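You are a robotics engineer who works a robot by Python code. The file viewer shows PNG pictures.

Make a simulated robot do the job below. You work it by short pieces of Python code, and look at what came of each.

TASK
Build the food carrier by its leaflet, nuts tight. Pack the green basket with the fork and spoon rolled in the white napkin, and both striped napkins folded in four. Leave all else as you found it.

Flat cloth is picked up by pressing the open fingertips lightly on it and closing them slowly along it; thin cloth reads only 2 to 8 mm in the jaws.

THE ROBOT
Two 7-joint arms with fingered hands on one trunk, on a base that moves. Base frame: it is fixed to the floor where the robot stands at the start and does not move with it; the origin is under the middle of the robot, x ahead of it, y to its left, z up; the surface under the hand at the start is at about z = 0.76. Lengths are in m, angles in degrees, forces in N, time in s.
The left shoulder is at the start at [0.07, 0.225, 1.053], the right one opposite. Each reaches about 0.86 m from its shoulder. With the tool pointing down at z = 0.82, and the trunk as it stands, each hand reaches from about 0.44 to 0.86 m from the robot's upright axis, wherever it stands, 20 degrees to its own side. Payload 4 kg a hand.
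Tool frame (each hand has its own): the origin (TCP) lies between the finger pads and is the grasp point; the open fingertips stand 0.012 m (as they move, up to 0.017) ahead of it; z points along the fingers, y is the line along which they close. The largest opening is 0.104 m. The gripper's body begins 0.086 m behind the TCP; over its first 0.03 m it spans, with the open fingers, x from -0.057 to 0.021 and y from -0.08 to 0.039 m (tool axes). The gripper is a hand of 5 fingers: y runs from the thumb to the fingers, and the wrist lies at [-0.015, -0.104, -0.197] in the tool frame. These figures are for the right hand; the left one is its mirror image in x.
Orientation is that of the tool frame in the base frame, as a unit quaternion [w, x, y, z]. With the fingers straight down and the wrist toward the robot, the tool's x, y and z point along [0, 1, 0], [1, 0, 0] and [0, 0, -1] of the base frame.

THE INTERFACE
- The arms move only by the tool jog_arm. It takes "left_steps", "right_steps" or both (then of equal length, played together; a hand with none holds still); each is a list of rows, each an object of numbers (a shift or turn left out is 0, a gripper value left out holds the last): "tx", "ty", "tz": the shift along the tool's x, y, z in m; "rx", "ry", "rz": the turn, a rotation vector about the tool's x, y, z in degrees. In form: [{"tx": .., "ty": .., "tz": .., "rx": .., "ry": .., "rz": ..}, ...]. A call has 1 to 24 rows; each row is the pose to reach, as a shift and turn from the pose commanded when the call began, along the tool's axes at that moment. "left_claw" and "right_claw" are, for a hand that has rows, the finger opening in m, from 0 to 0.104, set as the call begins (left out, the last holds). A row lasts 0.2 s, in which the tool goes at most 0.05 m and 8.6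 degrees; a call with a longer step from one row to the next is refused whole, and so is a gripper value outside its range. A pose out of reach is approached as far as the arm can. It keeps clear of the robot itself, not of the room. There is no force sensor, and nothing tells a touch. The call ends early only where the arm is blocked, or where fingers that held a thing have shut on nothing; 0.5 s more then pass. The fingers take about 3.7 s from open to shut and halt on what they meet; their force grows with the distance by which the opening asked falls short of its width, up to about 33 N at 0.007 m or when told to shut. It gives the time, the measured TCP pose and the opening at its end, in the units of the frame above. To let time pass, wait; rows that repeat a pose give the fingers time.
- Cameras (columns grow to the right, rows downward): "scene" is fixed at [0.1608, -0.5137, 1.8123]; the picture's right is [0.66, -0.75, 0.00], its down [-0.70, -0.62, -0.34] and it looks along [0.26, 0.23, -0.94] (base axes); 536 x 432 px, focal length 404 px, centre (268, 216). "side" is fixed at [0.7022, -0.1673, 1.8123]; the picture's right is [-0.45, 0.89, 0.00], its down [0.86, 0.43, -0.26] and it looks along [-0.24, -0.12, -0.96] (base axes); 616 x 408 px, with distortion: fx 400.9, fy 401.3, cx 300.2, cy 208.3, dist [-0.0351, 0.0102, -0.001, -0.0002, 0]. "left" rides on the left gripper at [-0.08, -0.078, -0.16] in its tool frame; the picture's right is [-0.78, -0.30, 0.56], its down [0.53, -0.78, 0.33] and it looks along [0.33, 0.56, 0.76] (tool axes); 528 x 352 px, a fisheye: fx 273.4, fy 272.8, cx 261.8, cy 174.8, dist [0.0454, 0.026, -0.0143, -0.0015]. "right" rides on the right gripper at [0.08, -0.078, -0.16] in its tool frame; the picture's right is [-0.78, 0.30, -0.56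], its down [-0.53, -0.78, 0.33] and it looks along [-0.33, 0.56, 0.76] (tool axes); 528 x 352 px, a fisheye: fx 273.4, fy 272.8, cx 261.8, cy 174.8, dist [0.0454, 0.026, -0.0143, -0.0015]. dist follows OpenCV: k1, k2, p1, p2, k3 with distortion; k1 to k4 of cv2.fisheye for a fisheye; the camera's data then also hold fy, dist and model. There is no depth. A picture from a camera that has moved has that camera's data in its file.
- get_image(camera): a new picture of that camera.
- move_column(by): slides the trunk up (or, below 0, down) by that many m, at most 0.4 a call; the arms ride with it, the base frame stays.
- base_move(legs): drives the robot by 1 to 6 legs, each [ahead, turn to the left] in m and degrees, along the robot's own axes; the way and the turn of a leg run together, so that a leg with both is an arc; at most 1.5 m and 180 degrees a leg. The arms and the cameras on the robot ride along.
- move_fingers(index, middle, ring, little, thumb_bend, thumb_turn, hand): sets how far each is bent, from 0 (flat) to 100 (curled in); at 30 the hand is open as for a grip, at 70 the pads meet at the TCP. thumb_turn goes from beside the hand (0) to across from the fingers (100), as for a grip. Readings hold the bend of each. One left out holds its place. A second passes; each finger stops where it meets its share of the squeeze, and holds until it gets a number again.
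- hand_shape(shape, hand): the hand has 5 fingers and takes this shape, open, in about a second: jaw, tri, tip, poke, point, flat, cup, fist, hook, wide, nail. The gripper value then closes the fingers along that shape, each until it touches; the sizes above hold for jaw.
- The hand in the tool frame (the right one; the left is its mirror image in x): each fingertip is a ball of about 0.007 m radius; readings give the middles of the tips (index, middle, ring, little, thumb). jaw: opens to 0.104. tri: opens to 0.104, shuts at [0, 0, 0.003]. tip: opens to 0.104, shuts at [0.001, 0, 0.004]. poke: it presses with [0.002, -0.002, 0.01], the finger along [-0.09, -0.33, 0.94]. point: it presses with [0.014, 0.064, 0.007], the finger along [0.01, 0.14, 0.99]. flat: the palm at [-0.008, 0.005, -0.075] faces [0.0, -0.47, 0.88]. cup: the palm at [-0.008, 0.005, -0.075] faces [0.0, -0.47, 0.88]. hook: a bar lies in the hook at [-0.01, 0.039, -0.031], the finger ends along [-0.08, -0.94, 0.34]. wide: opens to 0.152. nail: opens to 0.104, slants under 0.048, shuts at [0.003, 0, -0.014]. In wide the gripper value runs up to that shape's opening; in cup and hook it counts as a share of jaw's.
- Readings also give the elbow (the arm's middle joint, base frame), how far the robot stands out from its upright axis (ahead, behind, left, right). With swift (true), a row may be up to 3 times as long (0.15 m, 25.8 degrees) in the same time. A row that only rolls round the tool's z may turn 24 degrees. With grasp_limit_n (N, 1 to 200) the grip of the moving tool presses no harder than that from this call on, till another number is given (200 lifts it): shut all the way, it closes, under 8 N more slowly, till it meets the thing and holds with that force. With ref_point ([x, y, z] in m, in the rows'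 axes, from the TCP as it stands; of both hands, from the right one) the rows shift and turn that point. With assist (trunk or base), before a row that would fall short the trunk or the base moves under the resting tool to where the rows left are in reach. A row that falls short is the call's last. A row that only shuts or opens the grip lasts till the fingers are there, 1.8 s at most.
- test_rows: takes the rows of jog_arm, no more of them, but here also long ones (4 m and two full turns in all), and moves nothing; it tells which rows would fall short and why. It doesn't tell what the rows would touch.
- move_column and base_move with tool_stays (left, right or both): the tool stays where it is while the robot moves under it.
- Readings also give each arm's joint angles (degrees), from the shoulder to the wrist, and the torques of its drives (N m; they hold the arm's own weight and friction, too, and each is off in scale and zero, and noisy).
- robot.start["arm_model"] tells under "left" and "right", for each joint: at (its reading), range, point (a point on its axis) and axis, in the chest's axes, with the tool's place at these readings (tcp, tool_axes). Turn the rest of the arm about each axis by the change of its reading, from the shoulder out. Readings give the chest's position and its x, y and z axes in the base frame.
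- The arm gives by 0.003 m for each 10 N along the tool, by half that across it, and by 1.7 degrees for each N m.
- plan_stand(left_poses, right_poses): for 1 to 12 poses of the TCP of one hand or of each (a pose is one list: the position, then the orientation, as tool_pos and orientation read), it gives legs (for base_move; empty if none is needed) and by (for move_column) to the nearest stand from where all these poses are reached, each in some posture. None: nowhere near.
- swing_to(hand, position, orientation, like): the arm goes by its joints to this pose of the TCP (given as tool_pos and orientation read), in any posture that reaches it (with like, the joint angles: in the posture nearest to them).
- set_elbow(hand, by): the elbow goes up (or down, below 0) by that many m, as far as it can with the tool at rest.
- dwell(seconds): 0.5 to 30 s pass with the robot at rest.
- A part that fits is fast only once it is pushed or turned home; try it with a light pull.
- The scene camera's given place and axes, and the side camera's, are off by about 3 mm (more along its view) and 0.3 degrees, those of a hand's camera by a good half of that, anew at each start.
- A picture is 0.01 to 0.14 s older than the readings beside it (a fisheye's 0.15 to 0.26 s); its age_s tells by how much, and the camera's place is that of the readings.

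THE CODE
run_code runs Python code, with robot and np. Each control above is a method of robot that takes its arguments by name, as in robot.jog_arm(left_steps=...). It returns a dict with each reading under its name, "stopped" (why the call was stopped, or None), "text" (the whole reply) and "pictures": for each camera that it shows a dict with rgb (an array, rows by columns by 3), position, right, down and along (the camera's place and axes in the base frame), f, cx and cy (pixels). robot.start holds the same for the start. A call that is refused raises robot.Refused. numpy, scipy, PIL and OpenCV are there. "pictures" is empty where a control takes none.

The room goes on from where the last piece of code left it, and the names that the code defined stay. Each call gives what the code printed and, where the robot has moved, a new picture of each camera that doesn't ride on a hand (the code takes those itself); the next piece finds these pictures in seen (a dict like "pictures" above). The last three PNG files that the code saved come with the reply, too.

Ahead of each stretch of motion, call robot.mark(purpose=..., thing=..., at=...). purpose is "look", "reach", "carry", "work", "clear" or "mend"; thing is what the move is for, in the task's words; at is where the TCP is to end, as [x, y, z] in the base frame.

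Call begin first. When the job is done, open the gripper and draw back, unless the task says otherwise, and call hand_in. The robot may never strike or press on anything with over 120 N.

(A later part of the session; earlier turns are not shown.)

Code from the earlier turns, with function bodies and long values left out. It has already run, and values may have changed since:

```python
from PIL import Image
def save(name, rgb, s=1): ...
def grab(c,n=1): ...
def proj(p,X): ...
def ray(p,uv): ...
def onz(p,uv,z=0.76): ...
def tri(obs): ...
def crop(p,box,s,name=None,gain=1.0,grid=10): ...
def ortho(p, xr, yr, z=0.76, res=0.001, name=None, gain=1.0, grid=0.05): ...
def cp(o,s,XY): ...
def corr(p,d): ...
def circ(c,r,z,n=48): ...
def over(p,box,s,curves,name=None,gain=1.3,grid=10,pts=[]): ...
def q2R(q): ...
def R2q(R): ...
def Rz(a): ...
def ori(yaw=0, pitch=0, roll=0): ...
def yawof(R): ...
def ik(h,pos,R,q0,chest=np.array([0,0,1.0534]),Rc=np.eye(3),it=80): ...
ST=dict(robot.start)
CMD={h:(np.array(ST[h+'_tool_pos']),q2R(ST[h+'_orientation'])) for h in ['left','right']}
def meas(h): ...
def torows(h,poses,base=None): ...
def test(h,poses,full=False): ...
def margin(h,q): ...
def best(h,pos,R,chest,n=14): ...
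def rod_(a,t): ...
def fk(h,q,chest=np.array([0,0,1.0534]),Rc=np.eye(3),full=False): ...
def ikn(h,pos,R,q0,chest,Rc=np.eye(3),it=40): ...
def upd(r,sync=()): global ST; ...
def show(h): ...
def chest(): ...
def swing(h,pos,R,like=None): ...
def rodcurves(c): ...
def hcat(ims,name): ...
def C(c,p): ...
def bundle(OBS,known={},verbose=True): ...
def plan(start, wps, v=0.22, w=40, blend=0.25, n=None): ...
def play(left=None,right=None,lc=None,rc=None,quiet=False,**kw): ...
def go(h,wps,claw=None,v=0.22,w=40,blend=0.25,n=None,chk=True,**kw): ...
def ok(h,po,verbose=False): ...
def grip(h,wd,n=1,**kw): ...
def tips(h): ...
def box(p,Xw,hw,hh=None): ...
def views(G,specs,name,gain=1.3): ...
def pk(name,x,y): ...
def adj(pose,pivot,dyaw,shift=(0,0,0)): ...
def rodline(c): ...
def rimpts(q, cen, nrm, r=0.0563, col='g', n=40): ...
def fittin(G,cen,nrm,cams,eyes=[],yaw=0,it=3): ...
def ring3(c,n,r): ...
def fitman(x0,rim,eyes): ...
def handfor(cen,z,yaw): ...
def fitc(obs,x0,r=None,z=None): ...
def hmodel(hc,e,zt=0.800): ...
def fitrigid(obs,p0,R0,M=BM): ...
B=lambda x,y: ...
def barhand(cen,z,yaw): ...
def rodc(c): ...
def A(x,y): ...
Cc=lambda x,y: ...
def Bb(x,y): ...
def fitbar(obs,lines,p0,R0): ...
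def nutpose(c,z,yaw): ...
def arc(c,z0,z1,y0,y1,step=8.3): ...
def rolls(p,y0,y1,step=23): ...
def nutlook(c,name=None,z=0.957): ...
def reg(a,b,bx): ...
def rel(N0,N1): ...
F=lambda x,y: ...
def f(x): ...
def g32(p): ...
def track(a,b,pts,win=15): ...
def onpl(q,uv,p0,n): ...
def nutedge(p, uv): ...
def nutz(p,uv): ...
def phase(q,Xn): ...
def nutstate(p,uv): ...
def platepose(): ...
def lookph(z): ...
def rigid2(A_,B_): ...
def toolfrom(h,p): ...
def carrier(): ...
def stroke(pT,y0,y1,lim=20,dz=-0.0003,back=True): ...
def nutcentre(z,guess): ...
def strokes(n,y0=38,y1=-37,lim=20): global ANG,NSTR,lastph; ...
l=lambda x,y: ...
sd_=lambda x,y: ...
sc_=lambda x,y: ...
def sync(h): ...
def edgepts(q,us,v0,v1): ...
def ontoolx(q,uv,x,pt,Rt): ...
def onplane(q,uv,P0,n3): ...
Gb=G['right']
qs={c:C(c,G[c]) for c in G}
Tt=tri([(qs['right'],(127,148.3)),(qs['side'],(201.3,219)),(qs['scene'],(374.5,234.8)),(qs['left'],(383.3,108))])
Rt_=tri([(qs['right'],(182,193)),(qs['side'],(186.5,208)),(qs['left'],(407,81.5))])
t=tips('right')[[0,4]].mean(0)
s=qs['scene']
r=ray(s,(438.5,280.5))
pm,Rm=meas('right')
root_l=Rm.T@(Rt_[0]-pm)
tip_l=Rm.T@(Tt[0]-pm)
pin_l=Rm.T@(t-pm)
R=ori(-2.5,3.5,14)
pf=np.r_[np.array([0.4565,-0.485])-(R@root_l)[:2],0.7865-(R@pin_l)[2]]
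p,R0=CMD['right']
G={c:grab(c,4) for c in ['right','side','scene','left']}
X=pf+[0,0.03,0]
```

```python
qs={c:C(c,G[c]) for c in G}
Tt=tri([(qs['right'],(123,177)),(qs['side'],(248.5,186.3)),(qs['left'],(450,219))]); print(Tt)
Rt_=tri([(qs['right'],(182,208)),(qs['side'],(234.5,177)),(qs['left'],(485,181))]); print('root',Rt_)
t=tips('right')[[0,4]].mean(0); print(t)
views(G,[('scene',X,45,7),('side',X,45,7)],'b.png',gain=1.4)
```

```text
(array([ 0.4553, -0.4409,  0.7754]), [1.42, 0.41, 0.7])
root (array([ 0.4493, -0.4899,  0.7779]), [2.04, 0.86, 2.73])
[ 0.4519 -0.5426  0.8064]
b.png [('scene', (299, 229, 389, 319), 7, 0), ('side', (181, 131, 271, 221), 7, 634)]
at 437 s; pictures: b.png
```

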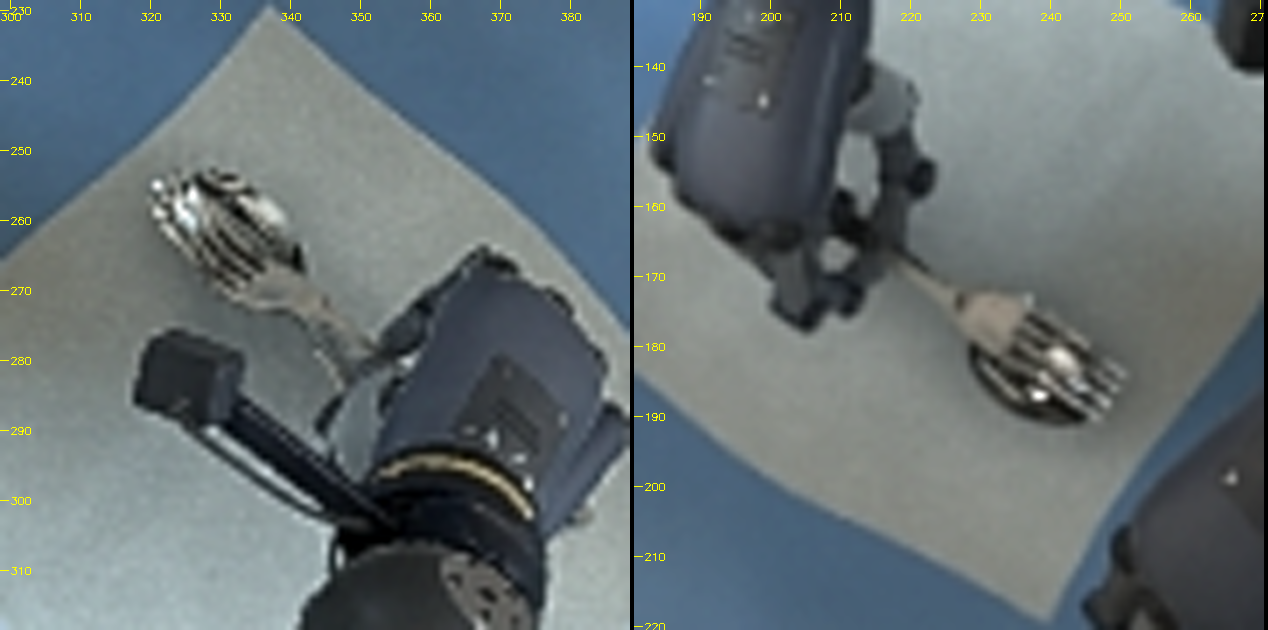

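```python
p,R=CMD['right']
go('right',[(p+[-0.002,0,-0.019],ori(-4,3.5,14),0.035)])
robot.mark(purpose='clear',thing='fork',at=[0.50,-0.64,0.85])
grip('right',0.022,n=1)
p,R=CMD['right']
go('right',[(p+[0,0,0.035],R,0.1),([0.50,-0.645,0.86],ori(8,5),0.15)],blend=0.35)
upd(robot.hand_shape(shape='tri',hand='right'))
G={c:grab(c,5) for c in ['right','side','scene','left']}
X=np.array([0.45,-0.535,0.765])
views(G,[('right',X,150,2),('side',X,70,5),('left',X,130,2)],'b.png',gain=1.4)
```

```text
right t=438.2 [ 0.4532 -0.5423  0.7738] yaw -3.9 z [ 0.077  0.239 -0.968] err mm [-0.6  0.   0.5] deg [ 0.1 -0.1  0.1] w 0.0003 q [54, -2, -92, 88, 12, -77, 100] stop None
right t=439.7 [ 0.4532 -0.5421  0.7735] yaw -3.9 z [ 0.079  0.238 -0.968] err mm [-0.6  0.2  0.2] deg [ 0.  -0.2  0.1] w 0.0226 q [54, -2, -92, 88, 12, -77, 100] stop None
right t=442.1 [ 0.4996 -0.6451  0.8603] yaw 8.1 z [ 0.084  0.012 -0.996] err mm [-0.4 -0.1  0.3] deg [-0.   0.1  0.1] w 0.0226 q [68, 11, -88, 100, 28, -81, 79] stop None
b.png [('right', (0, 52, 300, 352), 2, 0), ('side', (150, 101, 290, 241), 5, 604), ('left', (268, 21, 528, 281), 2, 1308)]
at 443 s; pictures: scene, side, b.png
```

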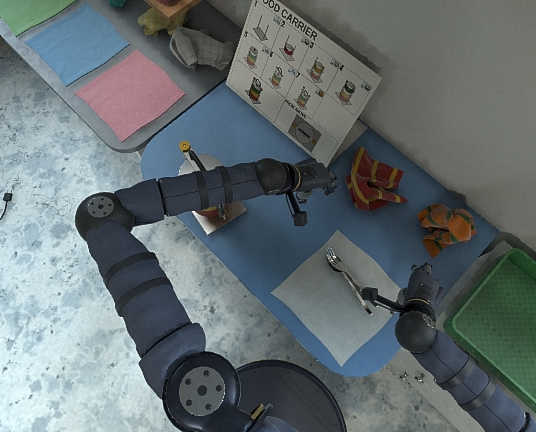

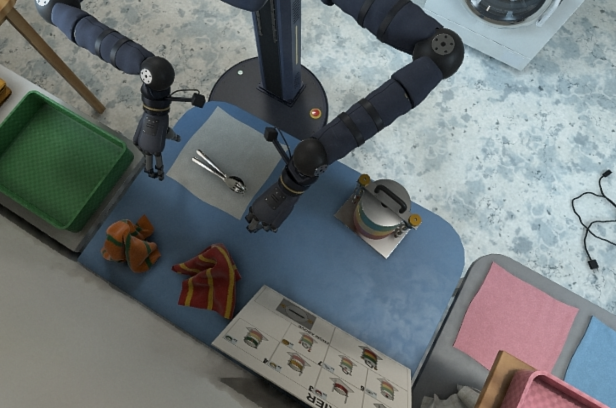

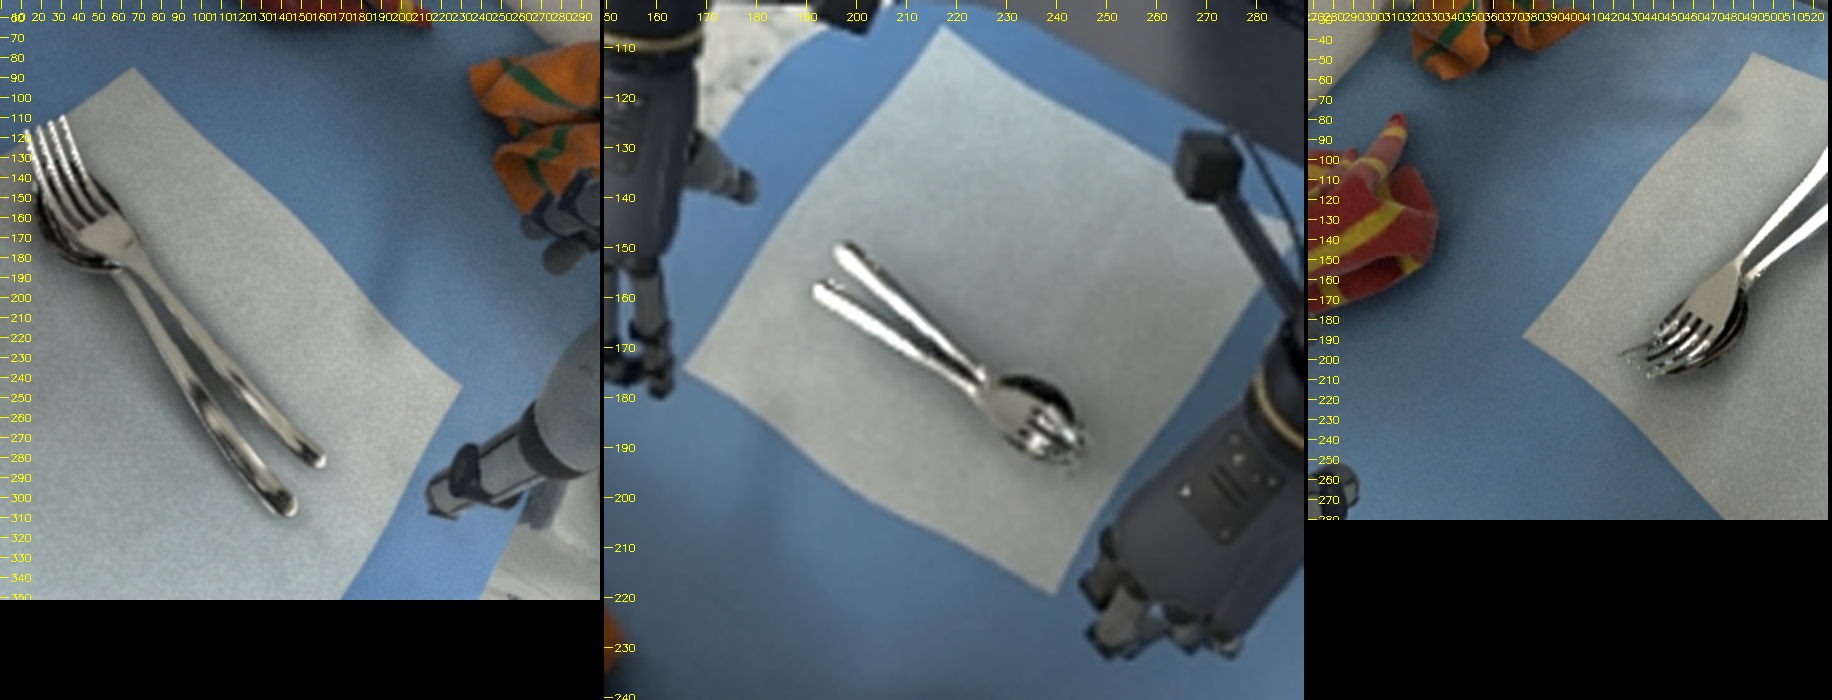

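```python
qs={c:C(c,G[c]) for c in G}
FLc=tri([(qs['side'],(240,219.5)),(qs['right'],(66,85)),(qs['left'],(375,188.5))]); FRc=tri([(qs['side'],(165.3,174.3)),(qs['right'],(230.5,244)),(qs['left'],(489,46))]); print(FLc,FRc)
FL=onz(qs['left'],(375,188.5),0.764); FR=onz(qs['right'],(230.5,244),0.764); print(FL,FR)
pl=np.r_[FL[:2]+0.034*np.array([-0.773,-0.635]),0.79]; pr=np.r_[FR[:2]+0.034*np.array([-0.643,0.766]),0.79]
RL=ori(-50.6,2); RR=ori(40,2)
robot.mark(purpose='reach',thing='white napkin',at=[pl[0],pl[1],0.773])
Lp=plan(CMD['left'],[(pl+[0,0.01,0.04],RL,0.12),(pl,RL,0.08)],blend=0.35,n=13)
Rp=plan(CMD['right'],[(pr+[0,0,0.03],RR,0.1),(pr,RR,0.06)],blend=0.35,n=13)
a,b=ok('right',Rp),ok('left',Lp); print(a,b,len(Rp),len(Lp))
if a and b: play(left=Lp,right=Rp,lc=0.028,rc=0.028,grasp_limit_n=20)
print(ST['left_elbow'],ST['right_elbow']); print(tips('left')[[0,1,4]],tips('right')[[0,1,4]])
G={c:grab(c,4) for c in ['right','left']}
views(G,[(h,meas(h)[0]-[0,0,0.015],90,5,[],[np.r_[t[:2],0.765] for t in tips(h)[[0,1,4]]]) for h in ('left','right')],'b.png',gain=1.5)
```

```text
(array([ 0.5458, -0.4234,  0.7587]), [0.71, 0.45, 1.63]) (array([ 0.5252, -0.6713,  0.7617]), [0.56, 0.59, 0.8])
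[ 0.5433 -0.4244  0.764 ] [ 0.5235 -0.6709  0.764 ]
True True 13 13
left t=446.1 [ 0.5176 -0.4469  0.7897] yaw -50.7 z [ 0.026 -0.025 -0.999] err mm [ 0.6 -0.9 -0.3] deg [ 0.1 -0.2 -0.1] w 0.0283 q [69, 66, -97, 98, 90, -28, -20] stop None
right t=446.1 [ 0.5013 -0.6452  0.7896] yaw 40.2 z [ 0.026  0.023 -0.999] err mm [-0.4 -0.4 -0.4] deg [0.  0.  0.2] w 0.0273 q [67, 16, -94, 91, 41, -49, 45] stop None
[0.232, -0.185, 1.116] [0.318, -1.014, 1.045]
[[ 0.5253 -0.4678  0.7863]
 [ 0.5381 -0.4576  0.787 ]
 [ 0.5035 -0.4296  0.7858]] [[ 0.5123 -0.6252  0.7861]
 [ 0.5228 -0.6383  0.7862]
 [ 0.485  -0.6589  0.7859]]
b.png [('left', (187, 136, 367, 316), 5, 0), ('right', (154, 139, 334, 319), 5, 904)]
at 446 s; pictures: scene, side, b.png
```

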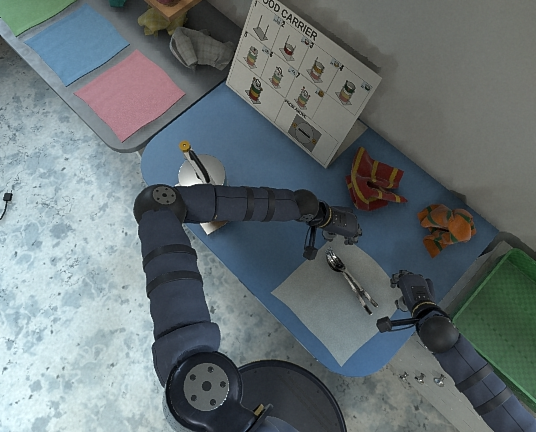

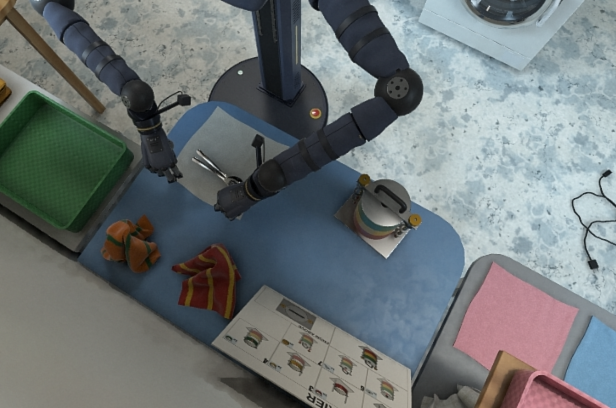

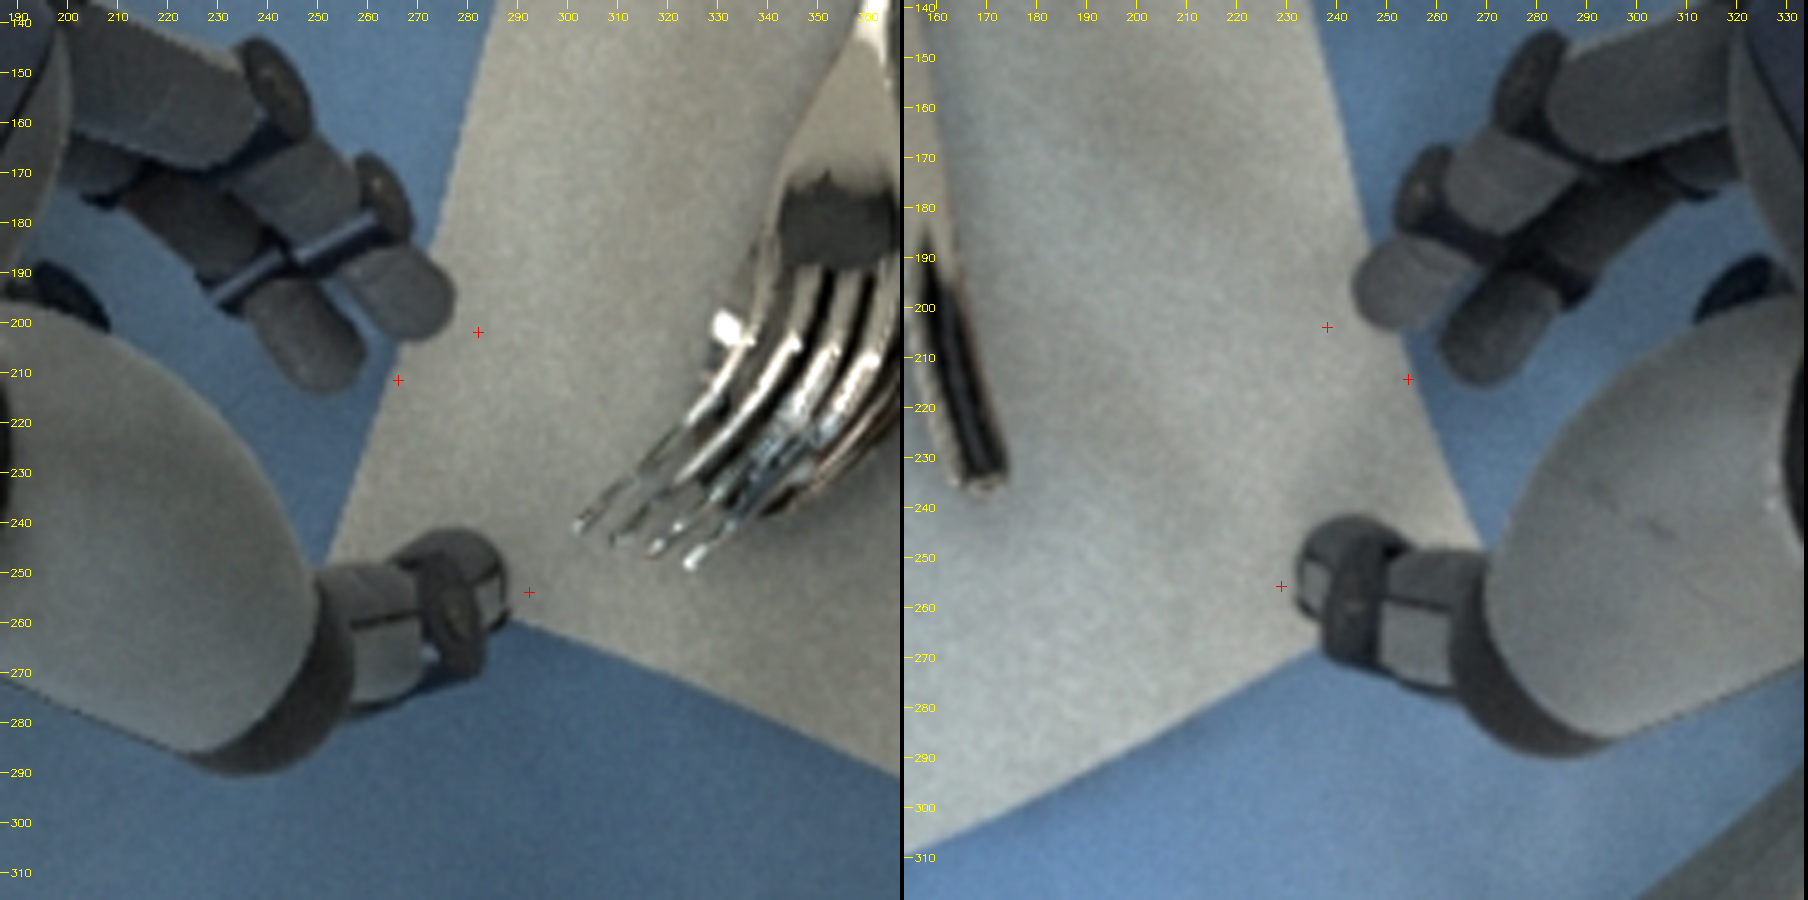

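```python
pl[2]=0.772; pr[2]=0.772
play(left=plan(CMD['left'],[(pl,RL,0.05)]),right=plan(CMD['right'],[(pr,RR,0.05)]))
print(tips('left')[[0,1,4]],tips('right')[[0,1,4]])
Gb={c:grab(c,2) for c in ['right','left']}
play(left=[CMD['left']],right=[CMD['right']],lc=0,rc=0,grasp_limit_n=15)
print(tips('left')[[0,1,4]],tips('right')[[0,1,4]]); print(ST['left_fingertips'],ST['right_fingertips'])
G={c:grab(c,4) for c in ['right','left']}
views(G,[(h,meas(h)[0],90,5) for h in ('left','right')],'b.png',gain=1.5)
```

```text
left t=447.4 [ 0.517  -0.4467  0.7722] yaw -50.6 z [ 0.026 -0.025 -0.999] err mm [ 0.  -0.7  0.2] deg [ 0.1 -0.2  0. ] w 0.0283 q [67, 65, -97, 97, 91, -26, -22] stop None
right t=447.4 [ 0.5006 -0.6448  0.7729] yaw 40.3 z [ 0.026  0.023 -0.999] err mm [-1.1  0.   0.9] deg [0.  0.  0.3] w 0.0276 q [65, 16, -95, 89, 39, -47, 45] stop None
[[ 0.5247 -0.4676  0.7688]
 [ 0.5375 -0.4573  0.7695]
 [ 0.5029 -0.4295  0.7683]] [[ 0.5116 -0.6247  0.7694]
 [ 0.522  -0.6379  0.7695]
 [ 0.4849 -0.6582  0.7685]]
left t=449.9 [ 0.5172 -0.4464  0.772 ] yaw -50.6 z [ 0.026 -0.025 -0.999] err mm [ 0.2 -0.4  0. ] deg [ 0.1 -0.2  0. ] w 0.0 q [67, 65, -97, 97, 91, -26, -22] stop None
right t=449.9 [ 0.5007 -0.6451  0.7725] yaw 40.2 z [ 0.026  0.023 -0.999] err mm [-1.  -0.3  0.5] deg [0.  0.  0.2] w 0.0 q [65, 16, -95, 89, 39, -47, 45] stop None
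[[ 0.5117 -0.4528  0.7677]
 [ 0.5243 -0.4399  0.7679]
 [ 0.5146 -0.4447  0.7684]] [[ 0.498  -0.6368  0.7688]
 [ 0.5048 -0.6527  0.7691]
 [ 0.4976 -0.646   0.7699]]
[[-0.0083, 0.0013, 0.0043], [0.0096, -0.0006, 0.0041], [0.0249, -0.0063, -0.061], [0.0366, -0.0089, -0.0655], [-0.001, -0.0031, 0.0035]] [[0.0081, 0.0032, 0.0038], [-0.0084, -0.0019, 0.0033], [-0.0251, -0.0068, -0.0606], [-0.0357, -0.0074, -0.0668], [0.0013, -0.003, 0.0025]]
b.png [('left', (175, 132, 355, 312), 5, 0), ('right', (165, 135, 345, 315), 5, 904)]
at 454 s; pictures: scene, side, b.png
```

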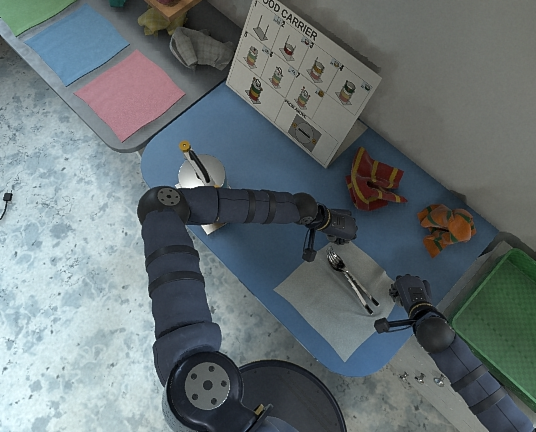

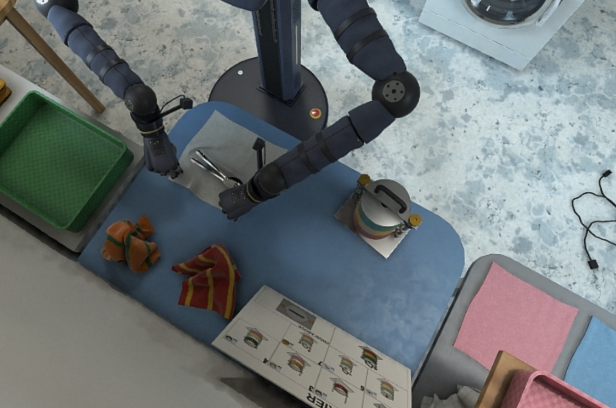

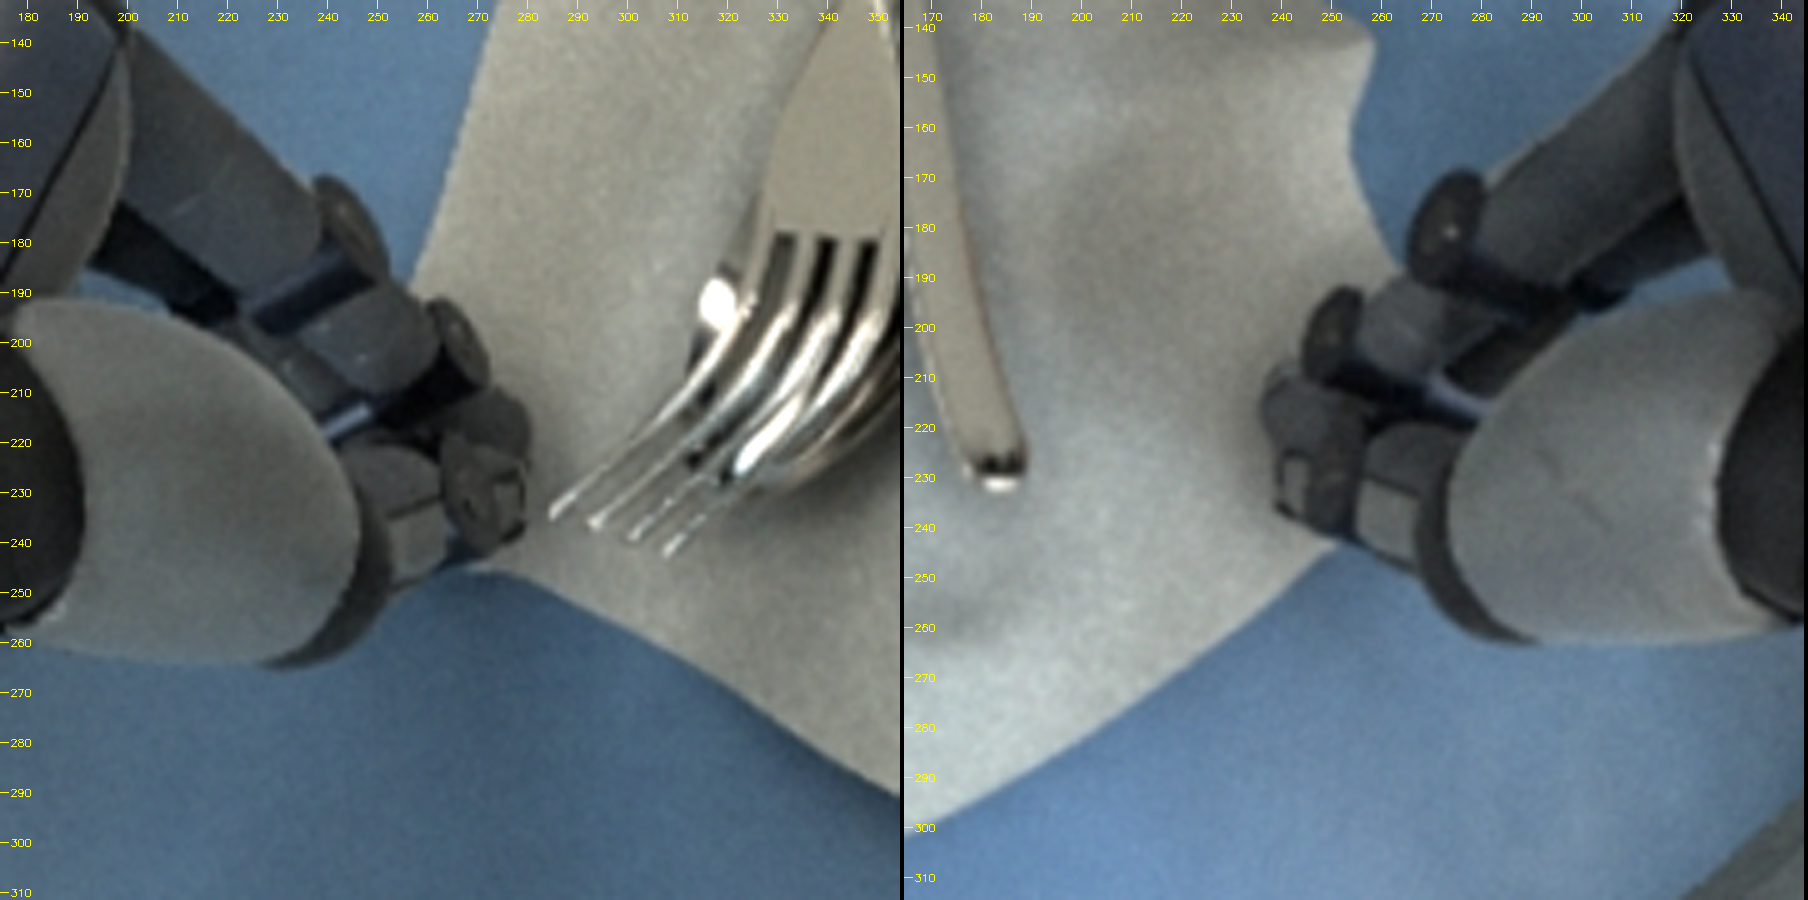

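```python
robot.mark(purpose='work',thing='white napkin',at=[0.44,-0.44,0.80])
play(left=plan(CMD['left'],[(pl+[0,0,0.02],RL,0.04)]),right=plan(CMD['right'],[(pr+[0,0,0.02],RR,0.04)]))
print(ST['left_fingertips'],ST['right_fingertips'])
G={c:grab(c,4) for c in ['right','left']}
views(G,[(h,meas(h)[0],130,3) for h in ('left','right')],'b.png',gain=1.5)
```

```text
left t=456.4 [ 0.5175 -0.446   0.792 ] yaw -50.6 z [ 0.026 -0.025 -0.999] err mm [0.5 0.  0. ] deg [ 0.1 -0.2  0. ] w 0.0 q [69, 66, -96, 99, 90, -28, -20] stop None
right t=456.4 [ 0.5012 -0.6444  0.7919] yaw 40.2 z [ 0.026  0.023 -0.999] err mm [-0.5  0.4 -0.1] deg [0.  0.  0.2] w 0.0 q [67, 16, -94, 91, 41, -49, 44] stop None
[[-0.0091, 0.0036, 0.0042], [0.0103, 0.0034, 0.0028], [0.025, -0.0053, -0.0613], [0.0359, -0.0072, -0.0654], [-0.001, -0.0038, 0.0017]] [[0.0091, 0.0051, 0.005], [-0.01, 0.0016, 0.0032], [-0.0248, -0.006, -0.0596], [-0.0377, -0.0077, -0.065], [0.0012, -0.0039, 0.0036]]
b.png [('left', (135, 92, 395, 352), 3, 0), ('right', (125, 92, 385, 352), 3, 784)]
at 460 s; pictures: scene, side, b.png
```

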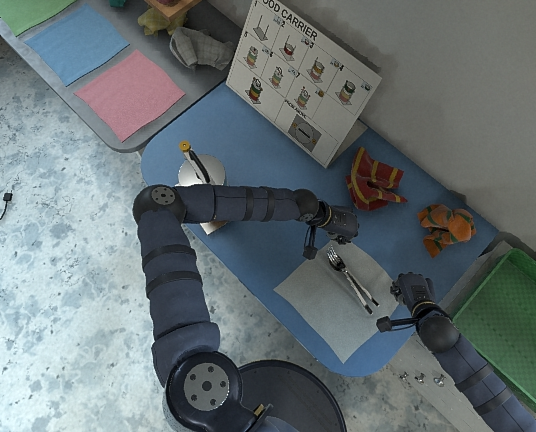

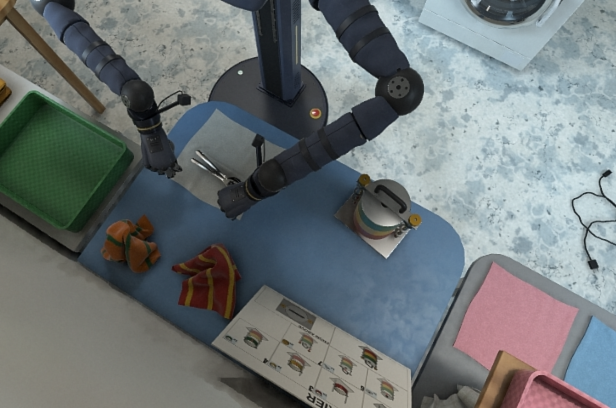

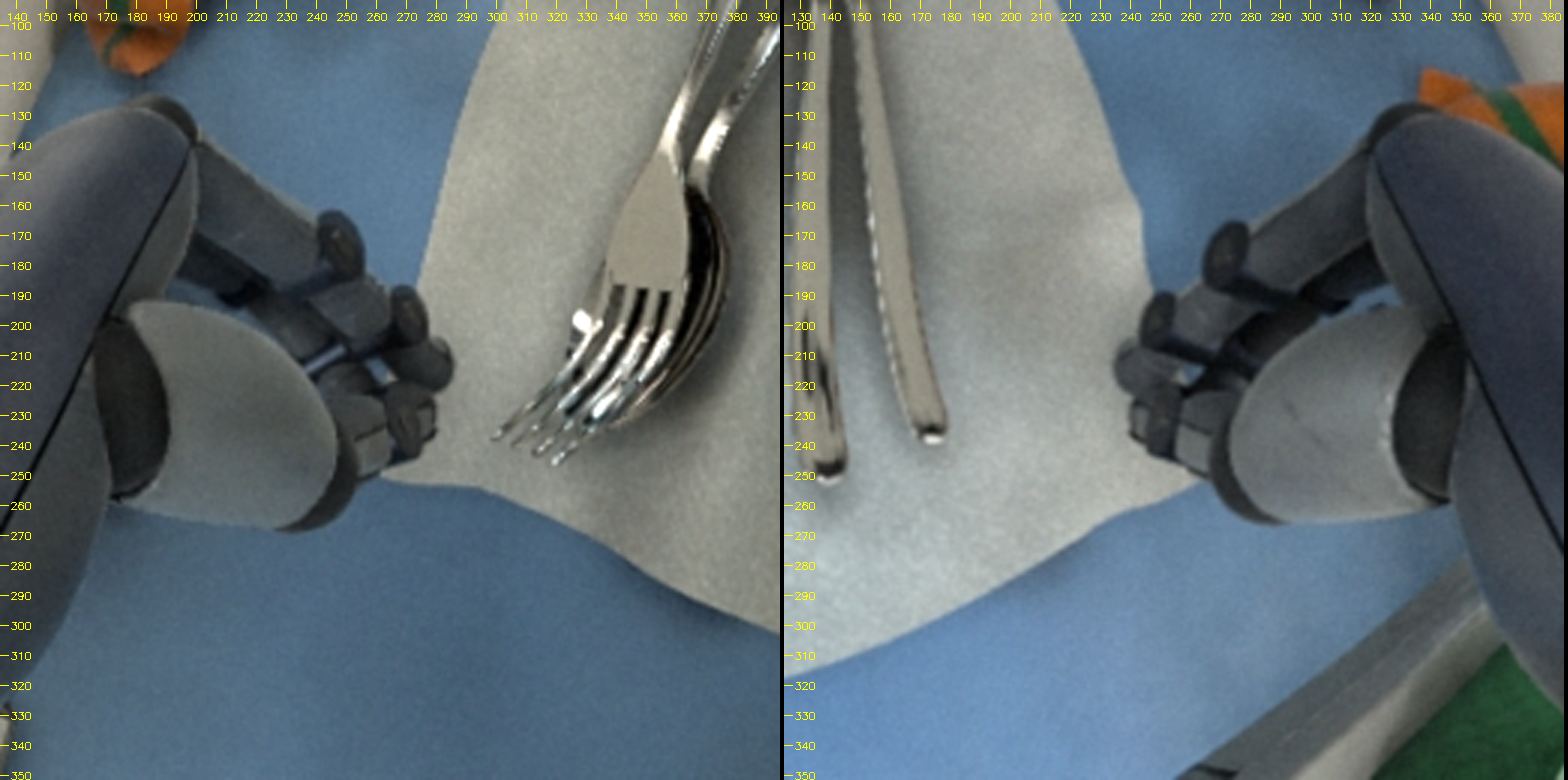

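```python
G={c:grab(c,4) for c in ['right','left','scene','side']}
qs={c:C(c,G[c]) for c in G}
ims=[ortho(qs[c],(0.26,0.60),(-0.70,-0.37),z=0.763,res=0.0007,grid=0.02,gain=1.3) for c in ['left','right','scene','side']]
Image.fromarray(np.vstack([np.hstack(ims[:2]),np.hstack(ims[2:])])).save('a.png')
```

```text
at 466 s; pictures: a.png
```

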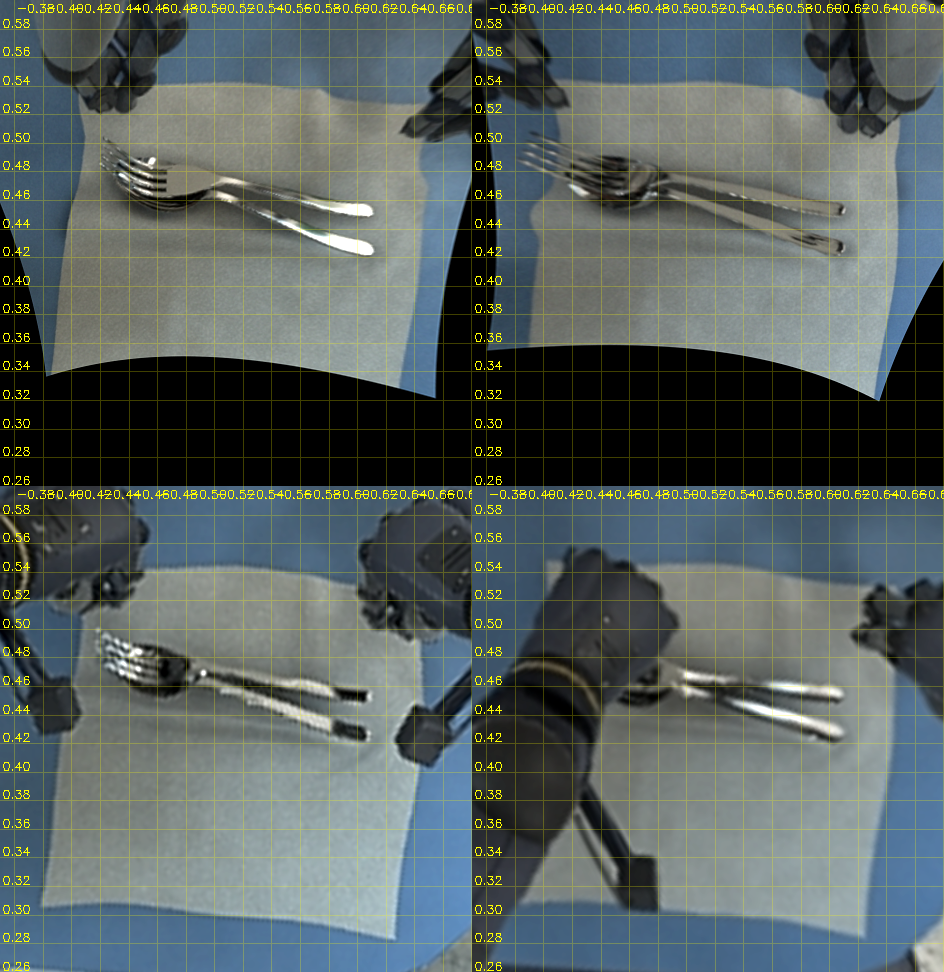

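```python
def uv2(a): return np.array([np.cos(np.radians(a)),np.sin(np.radians(a))])
pl=np.r_[np.array([0.504,-0.4345])+0.0255*uv2(-58),0.7690]; pr=np.r_[np.array([0.485,-0.660])+0.0255*uv2(52),0.7695]
RL=ori(-58,0.5); RR=ori(52,0.5)
robot.mark(purpose='mend',thing='white napkin',at=pl.tolist())
Lp=plan(CMD['left'],[(pl+[0,0,0.02],RL,0.02),(pl+[0,0,0.012],RL,0.02)],w=12,n=8)
Rp=plan(CMD['right'],[(pr+[0,0,0.02],RR,0.02),(pr+[0,0,0.012],RR,0.02)],w=12,n=8)
Lp+=plan(Lp[-1],[(pl,RL,0.03)]); Rp+=plan(Rp[-1],[(pr,RR,0.03)])
play(left=Lp,right=Rp,lc=0.036,rc=0.036,grasp_limit_n=20)
print(tips('left')[[0,1,4]],tips('right')[[0,1,4]]); print(ST['left_fingertips'],ST['right_fingertips'])
Gb={c:grab(c,2) for c in ['right','left']}
views(Gb,[(h,meas(h)[0],90,5) for h in ('left','right')],'a.png',gain=1.5)
```

```text
left t=469.1 [ 0.5177 -0.457   0.7714] yaw -57.8 z [ 0.006 -0.007 -1.   ] err mm [ 0.2 -0.9  2.4] deg [ 0.  -0.1  0.2] w 0.0359 q [68, 62, -97, 93, 99, -30, -34] stop None
right t=469.1 [ 0.4999 -0.6389  0.7725] yaw 51.8 z [ 0.009  0.007 -1.   ] err mm [-0.8  1.   3. ] deg [ 0.  -0.2 -0.2] w 0.0356 q [69, 15, -98, 85, 54, -40, 27] stop None
[[ 0.5232 -0.4831  0.768 ]
 [ 0.5381 -0.4738  0.7681]
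 [ 0.5037 -0.4353  0.768 ]] [[ 0.5087 -0.6133  0.7692]
 [ 0.5219 -0.6238  0.7685]
 [ 0.4837 -0.6594  0.7693]]
[[-0.0093, 0.025, 0.0036], [0.0083, 0.025, 0.0035], [0.0251, -0.0062, -0.0552], [0.0364, -0.0082, -0.0617], [-0.0003, -0.0258, 0.0032]] [[0.0089, 0.0255, 0.0036], [-0.008, 0.0254, 0.0043], [-0.0246, -0.0073, -0.0549], [-0.0358, -0.0077, -0.0628], [0.0001, -0.0262, 0.0029]]
a.png [('left', (176, 132, 356, 312), 5, 0), ('right', (165, 135, 345, 315), 5, 904)]
at 469 s; pictures: scene, side, a.png
```

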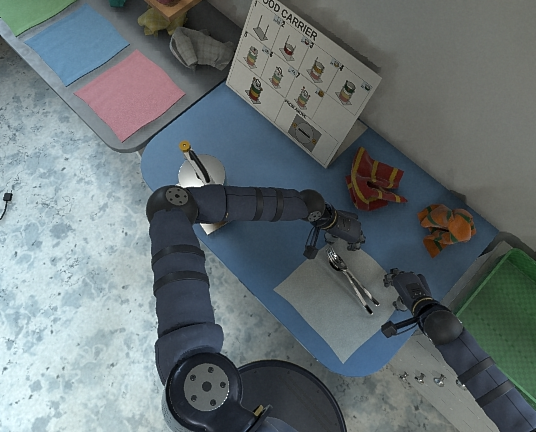

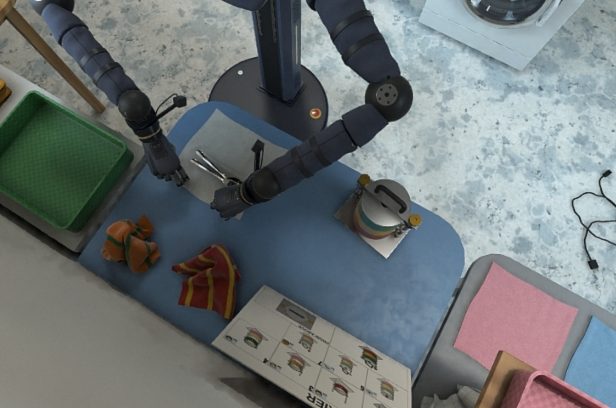

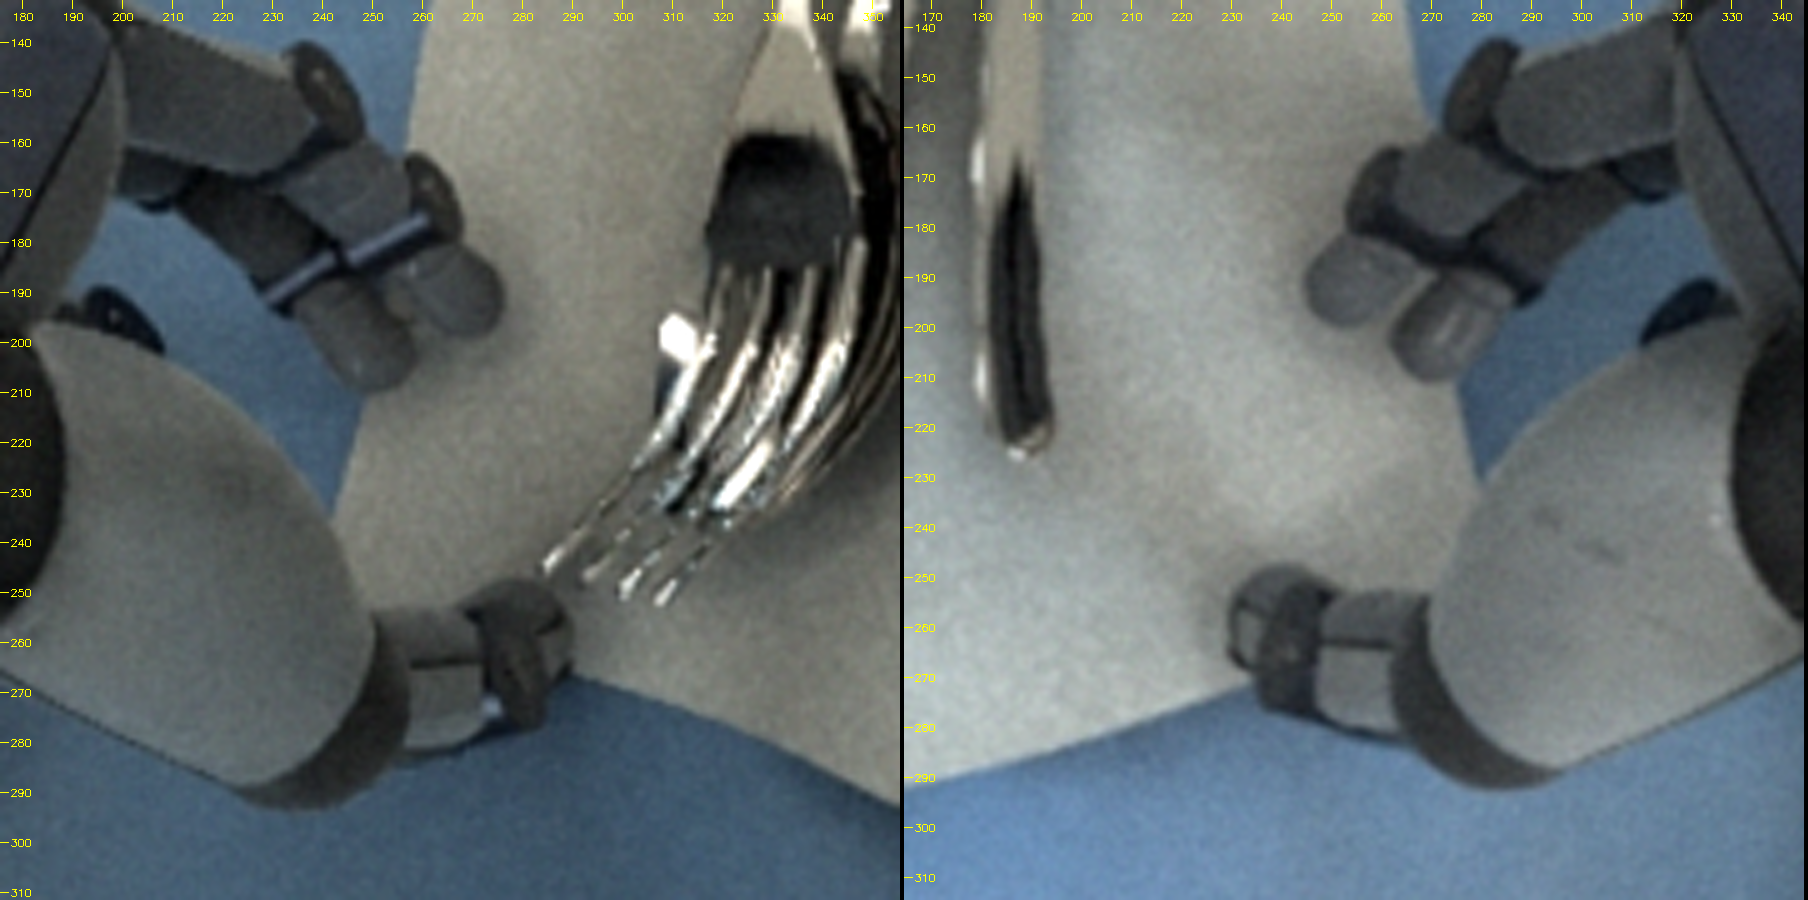

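```python
robot.mark(purpose='work',thing='white napkin',at=pl.tolist())
play(left=[CMD['left']],right=[CMD['right']],lc=0,rc=0,grasp_limit_n=20)
print(ST['left_fingertips'],ST['right_fingertips'])
G={c:grab(c,2) for c in ['right','left']}
views(G,[(h,meas(h)[0],90,5) for h in ('left','right')],'b.png',gain=1.5)
```

```text
left t=471.7 [ 0.5178 -0.457   0.7722] yaw -57.8 z [ 0.006 -0.007 -1.   ] err mm [ 0.3 -0.9  3.2] deg [ 0.  -0.1  0.2] w 0.0 q [68, 62, -97, 94, 99, -30, -34] stop None
right t=471.7 [ 0.4988 -0.6389  0.772 ] yaw 51.8 z [ 0.009  0.007 -1.   ] err mm [-1.9  1.   2.5] deg [ 0.  -0.2 -0.2] w 0.0 q [69, 15, -98, 85, 53, -40, 28] stop None
[[-0.0095, 0.0004, 0.0025], [0.008, 0.002, 0.0044], [0.025, -0.0072, -0.0608], [0.0356, -0.0071, -0.0665], [0.0009, -0.0092, 0.0051]] [[0.0073, 0.0017, 0.0042], [-0.011, 0.0007, 0.0045], [-0.0254, -0.0072, -0.0587], [-0.0361, -0.0068, -0.0654], [-0.0011, -0.0033, 0.0024]]
b.png [('left', (176, 132, 356, 312), 5, 0), ('right', (165, 135, 345, 315), 5, 904)]
at 472 s; pictures: scene, side, b.png
```

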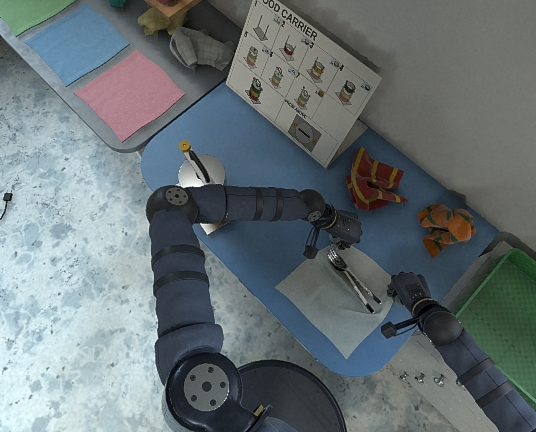

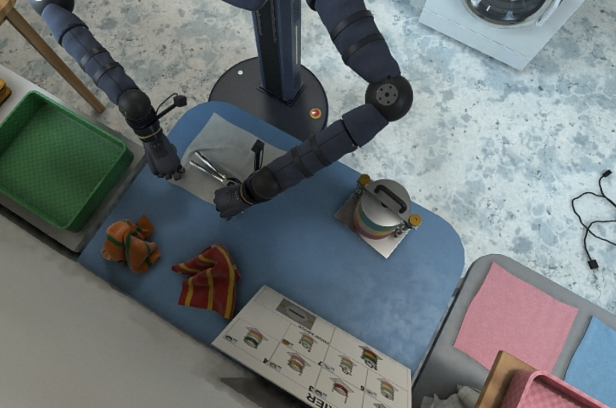

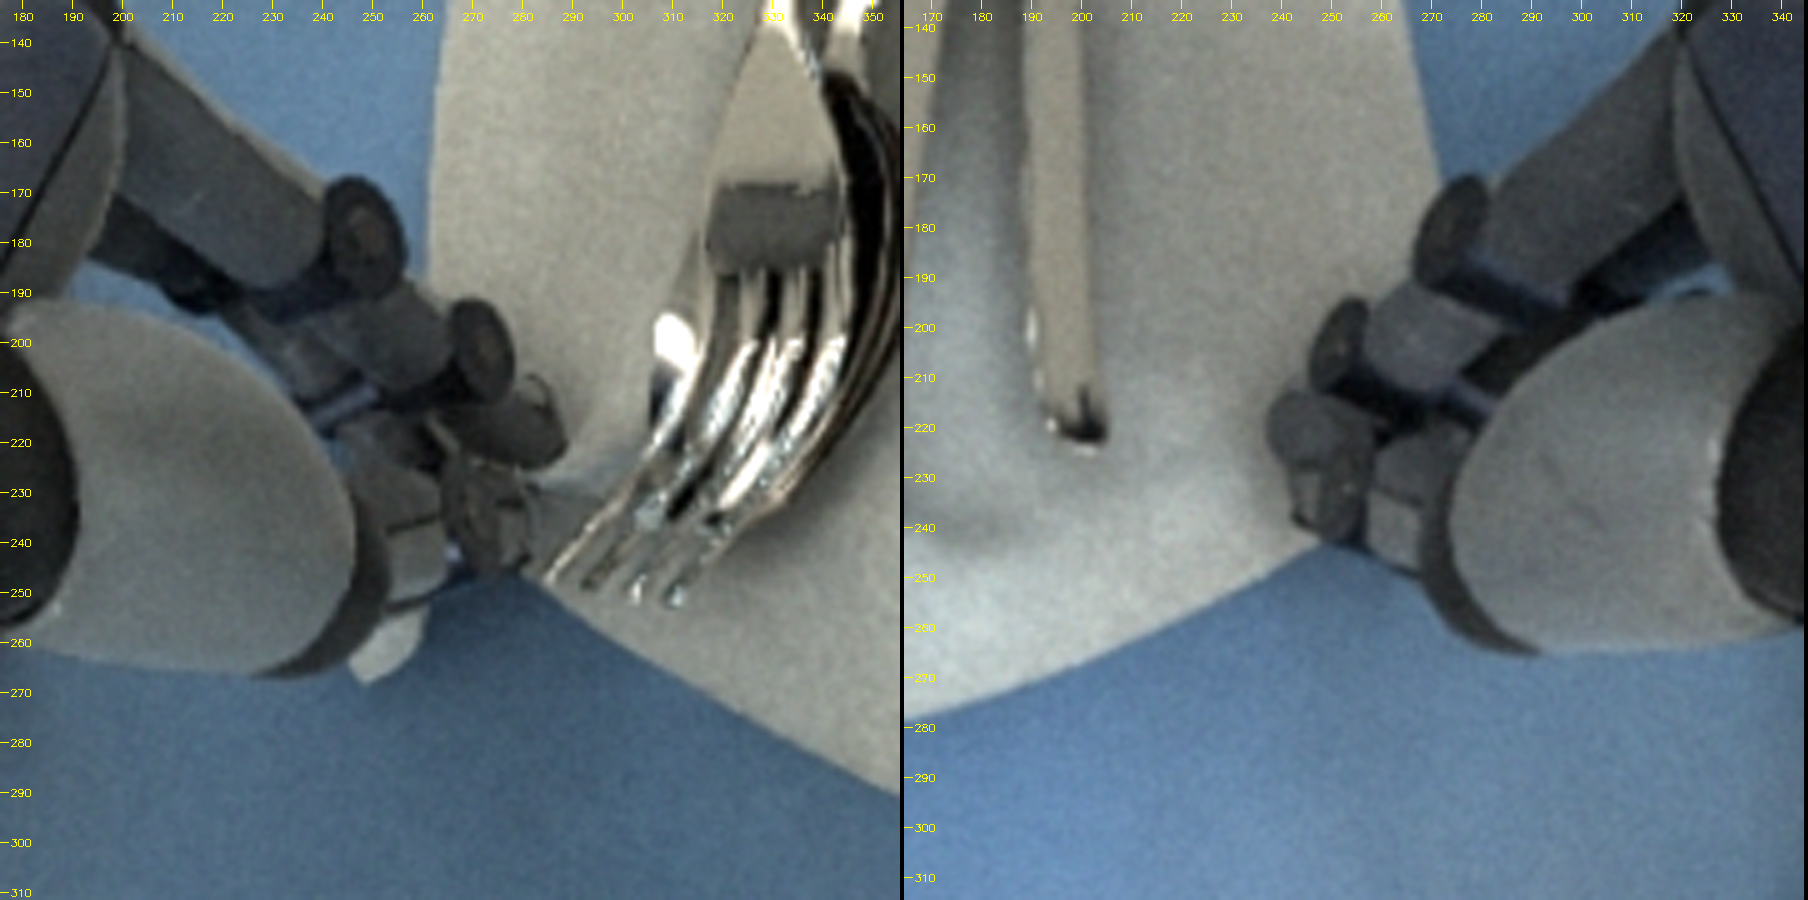

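```python
play(left=plan(CMD['left'],[(pl+[0,0,0.018],RL,0.04)]),right=plan(CMD['right'],[(pr+[0,0,0.018],RR,0.04)]))
print(ST['left_fingertips'],ST['right_fingertips'])
G={c:grab(c,3) for c in ['right','left','side']}
views(G,[(h,meas(h)[0],130,3) for h in ('left','right')],'b.png',gain=1.5)
qs={c:C(c,G[c]) for c in G}
ims=[ortho(qs[c],(0.36,0.60),(-0.70,-0.37),z=0.763,res=0.0005,grid=0.02,gain=1.3) for c in ['left','right']]
Image.fromarray(np.hstack(ims)).save('a.png')
```

```text
left t=473.1 [ 0.5175 -0.4565  0.7872] yaw -57.8 z [ 0.002 -0.008 -1.   ] err mm [-0.  -0.4  0.2] deg [-0.   0.1  0.2] w 0.0 q [69, 64, -96, 95, 98, -32, -32] stop None
right t=473.1 [ 0.5001 -0.6396  0.7873] yaw 51.8 z [ 0.009  0.007 -1.   ] err mm [-0.6  0.3 -0.2] deg [ 0.  -0.2 -0.2] w 0.0 q [70, 16, -98, 87, 54, -42, 28] stop None
[[-0.0097, 0.0002, 0.0036], [0.008, 0.002, 0.0044], [0.025, -0.0042, -0.0654], [0.0368, -0.0049, -0.0708], [0.0009, -0.0092, 0.0051]] [[0.0074, 0.0031, 0.0049], [-0.0084, 0.0034, 0.0035], [-0.0252, -0.0061, -0.062], [-0.0371, -0.0065, -0.0672], [0.0001, -0.0048, 0.0028]]
b.png [('left', (135, 91, 395, 351), 3, 0), ('right', (125, 92, 385, 352), 3, 784)]
at 474 s; pictures: scene, side, b.png, a.png
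```

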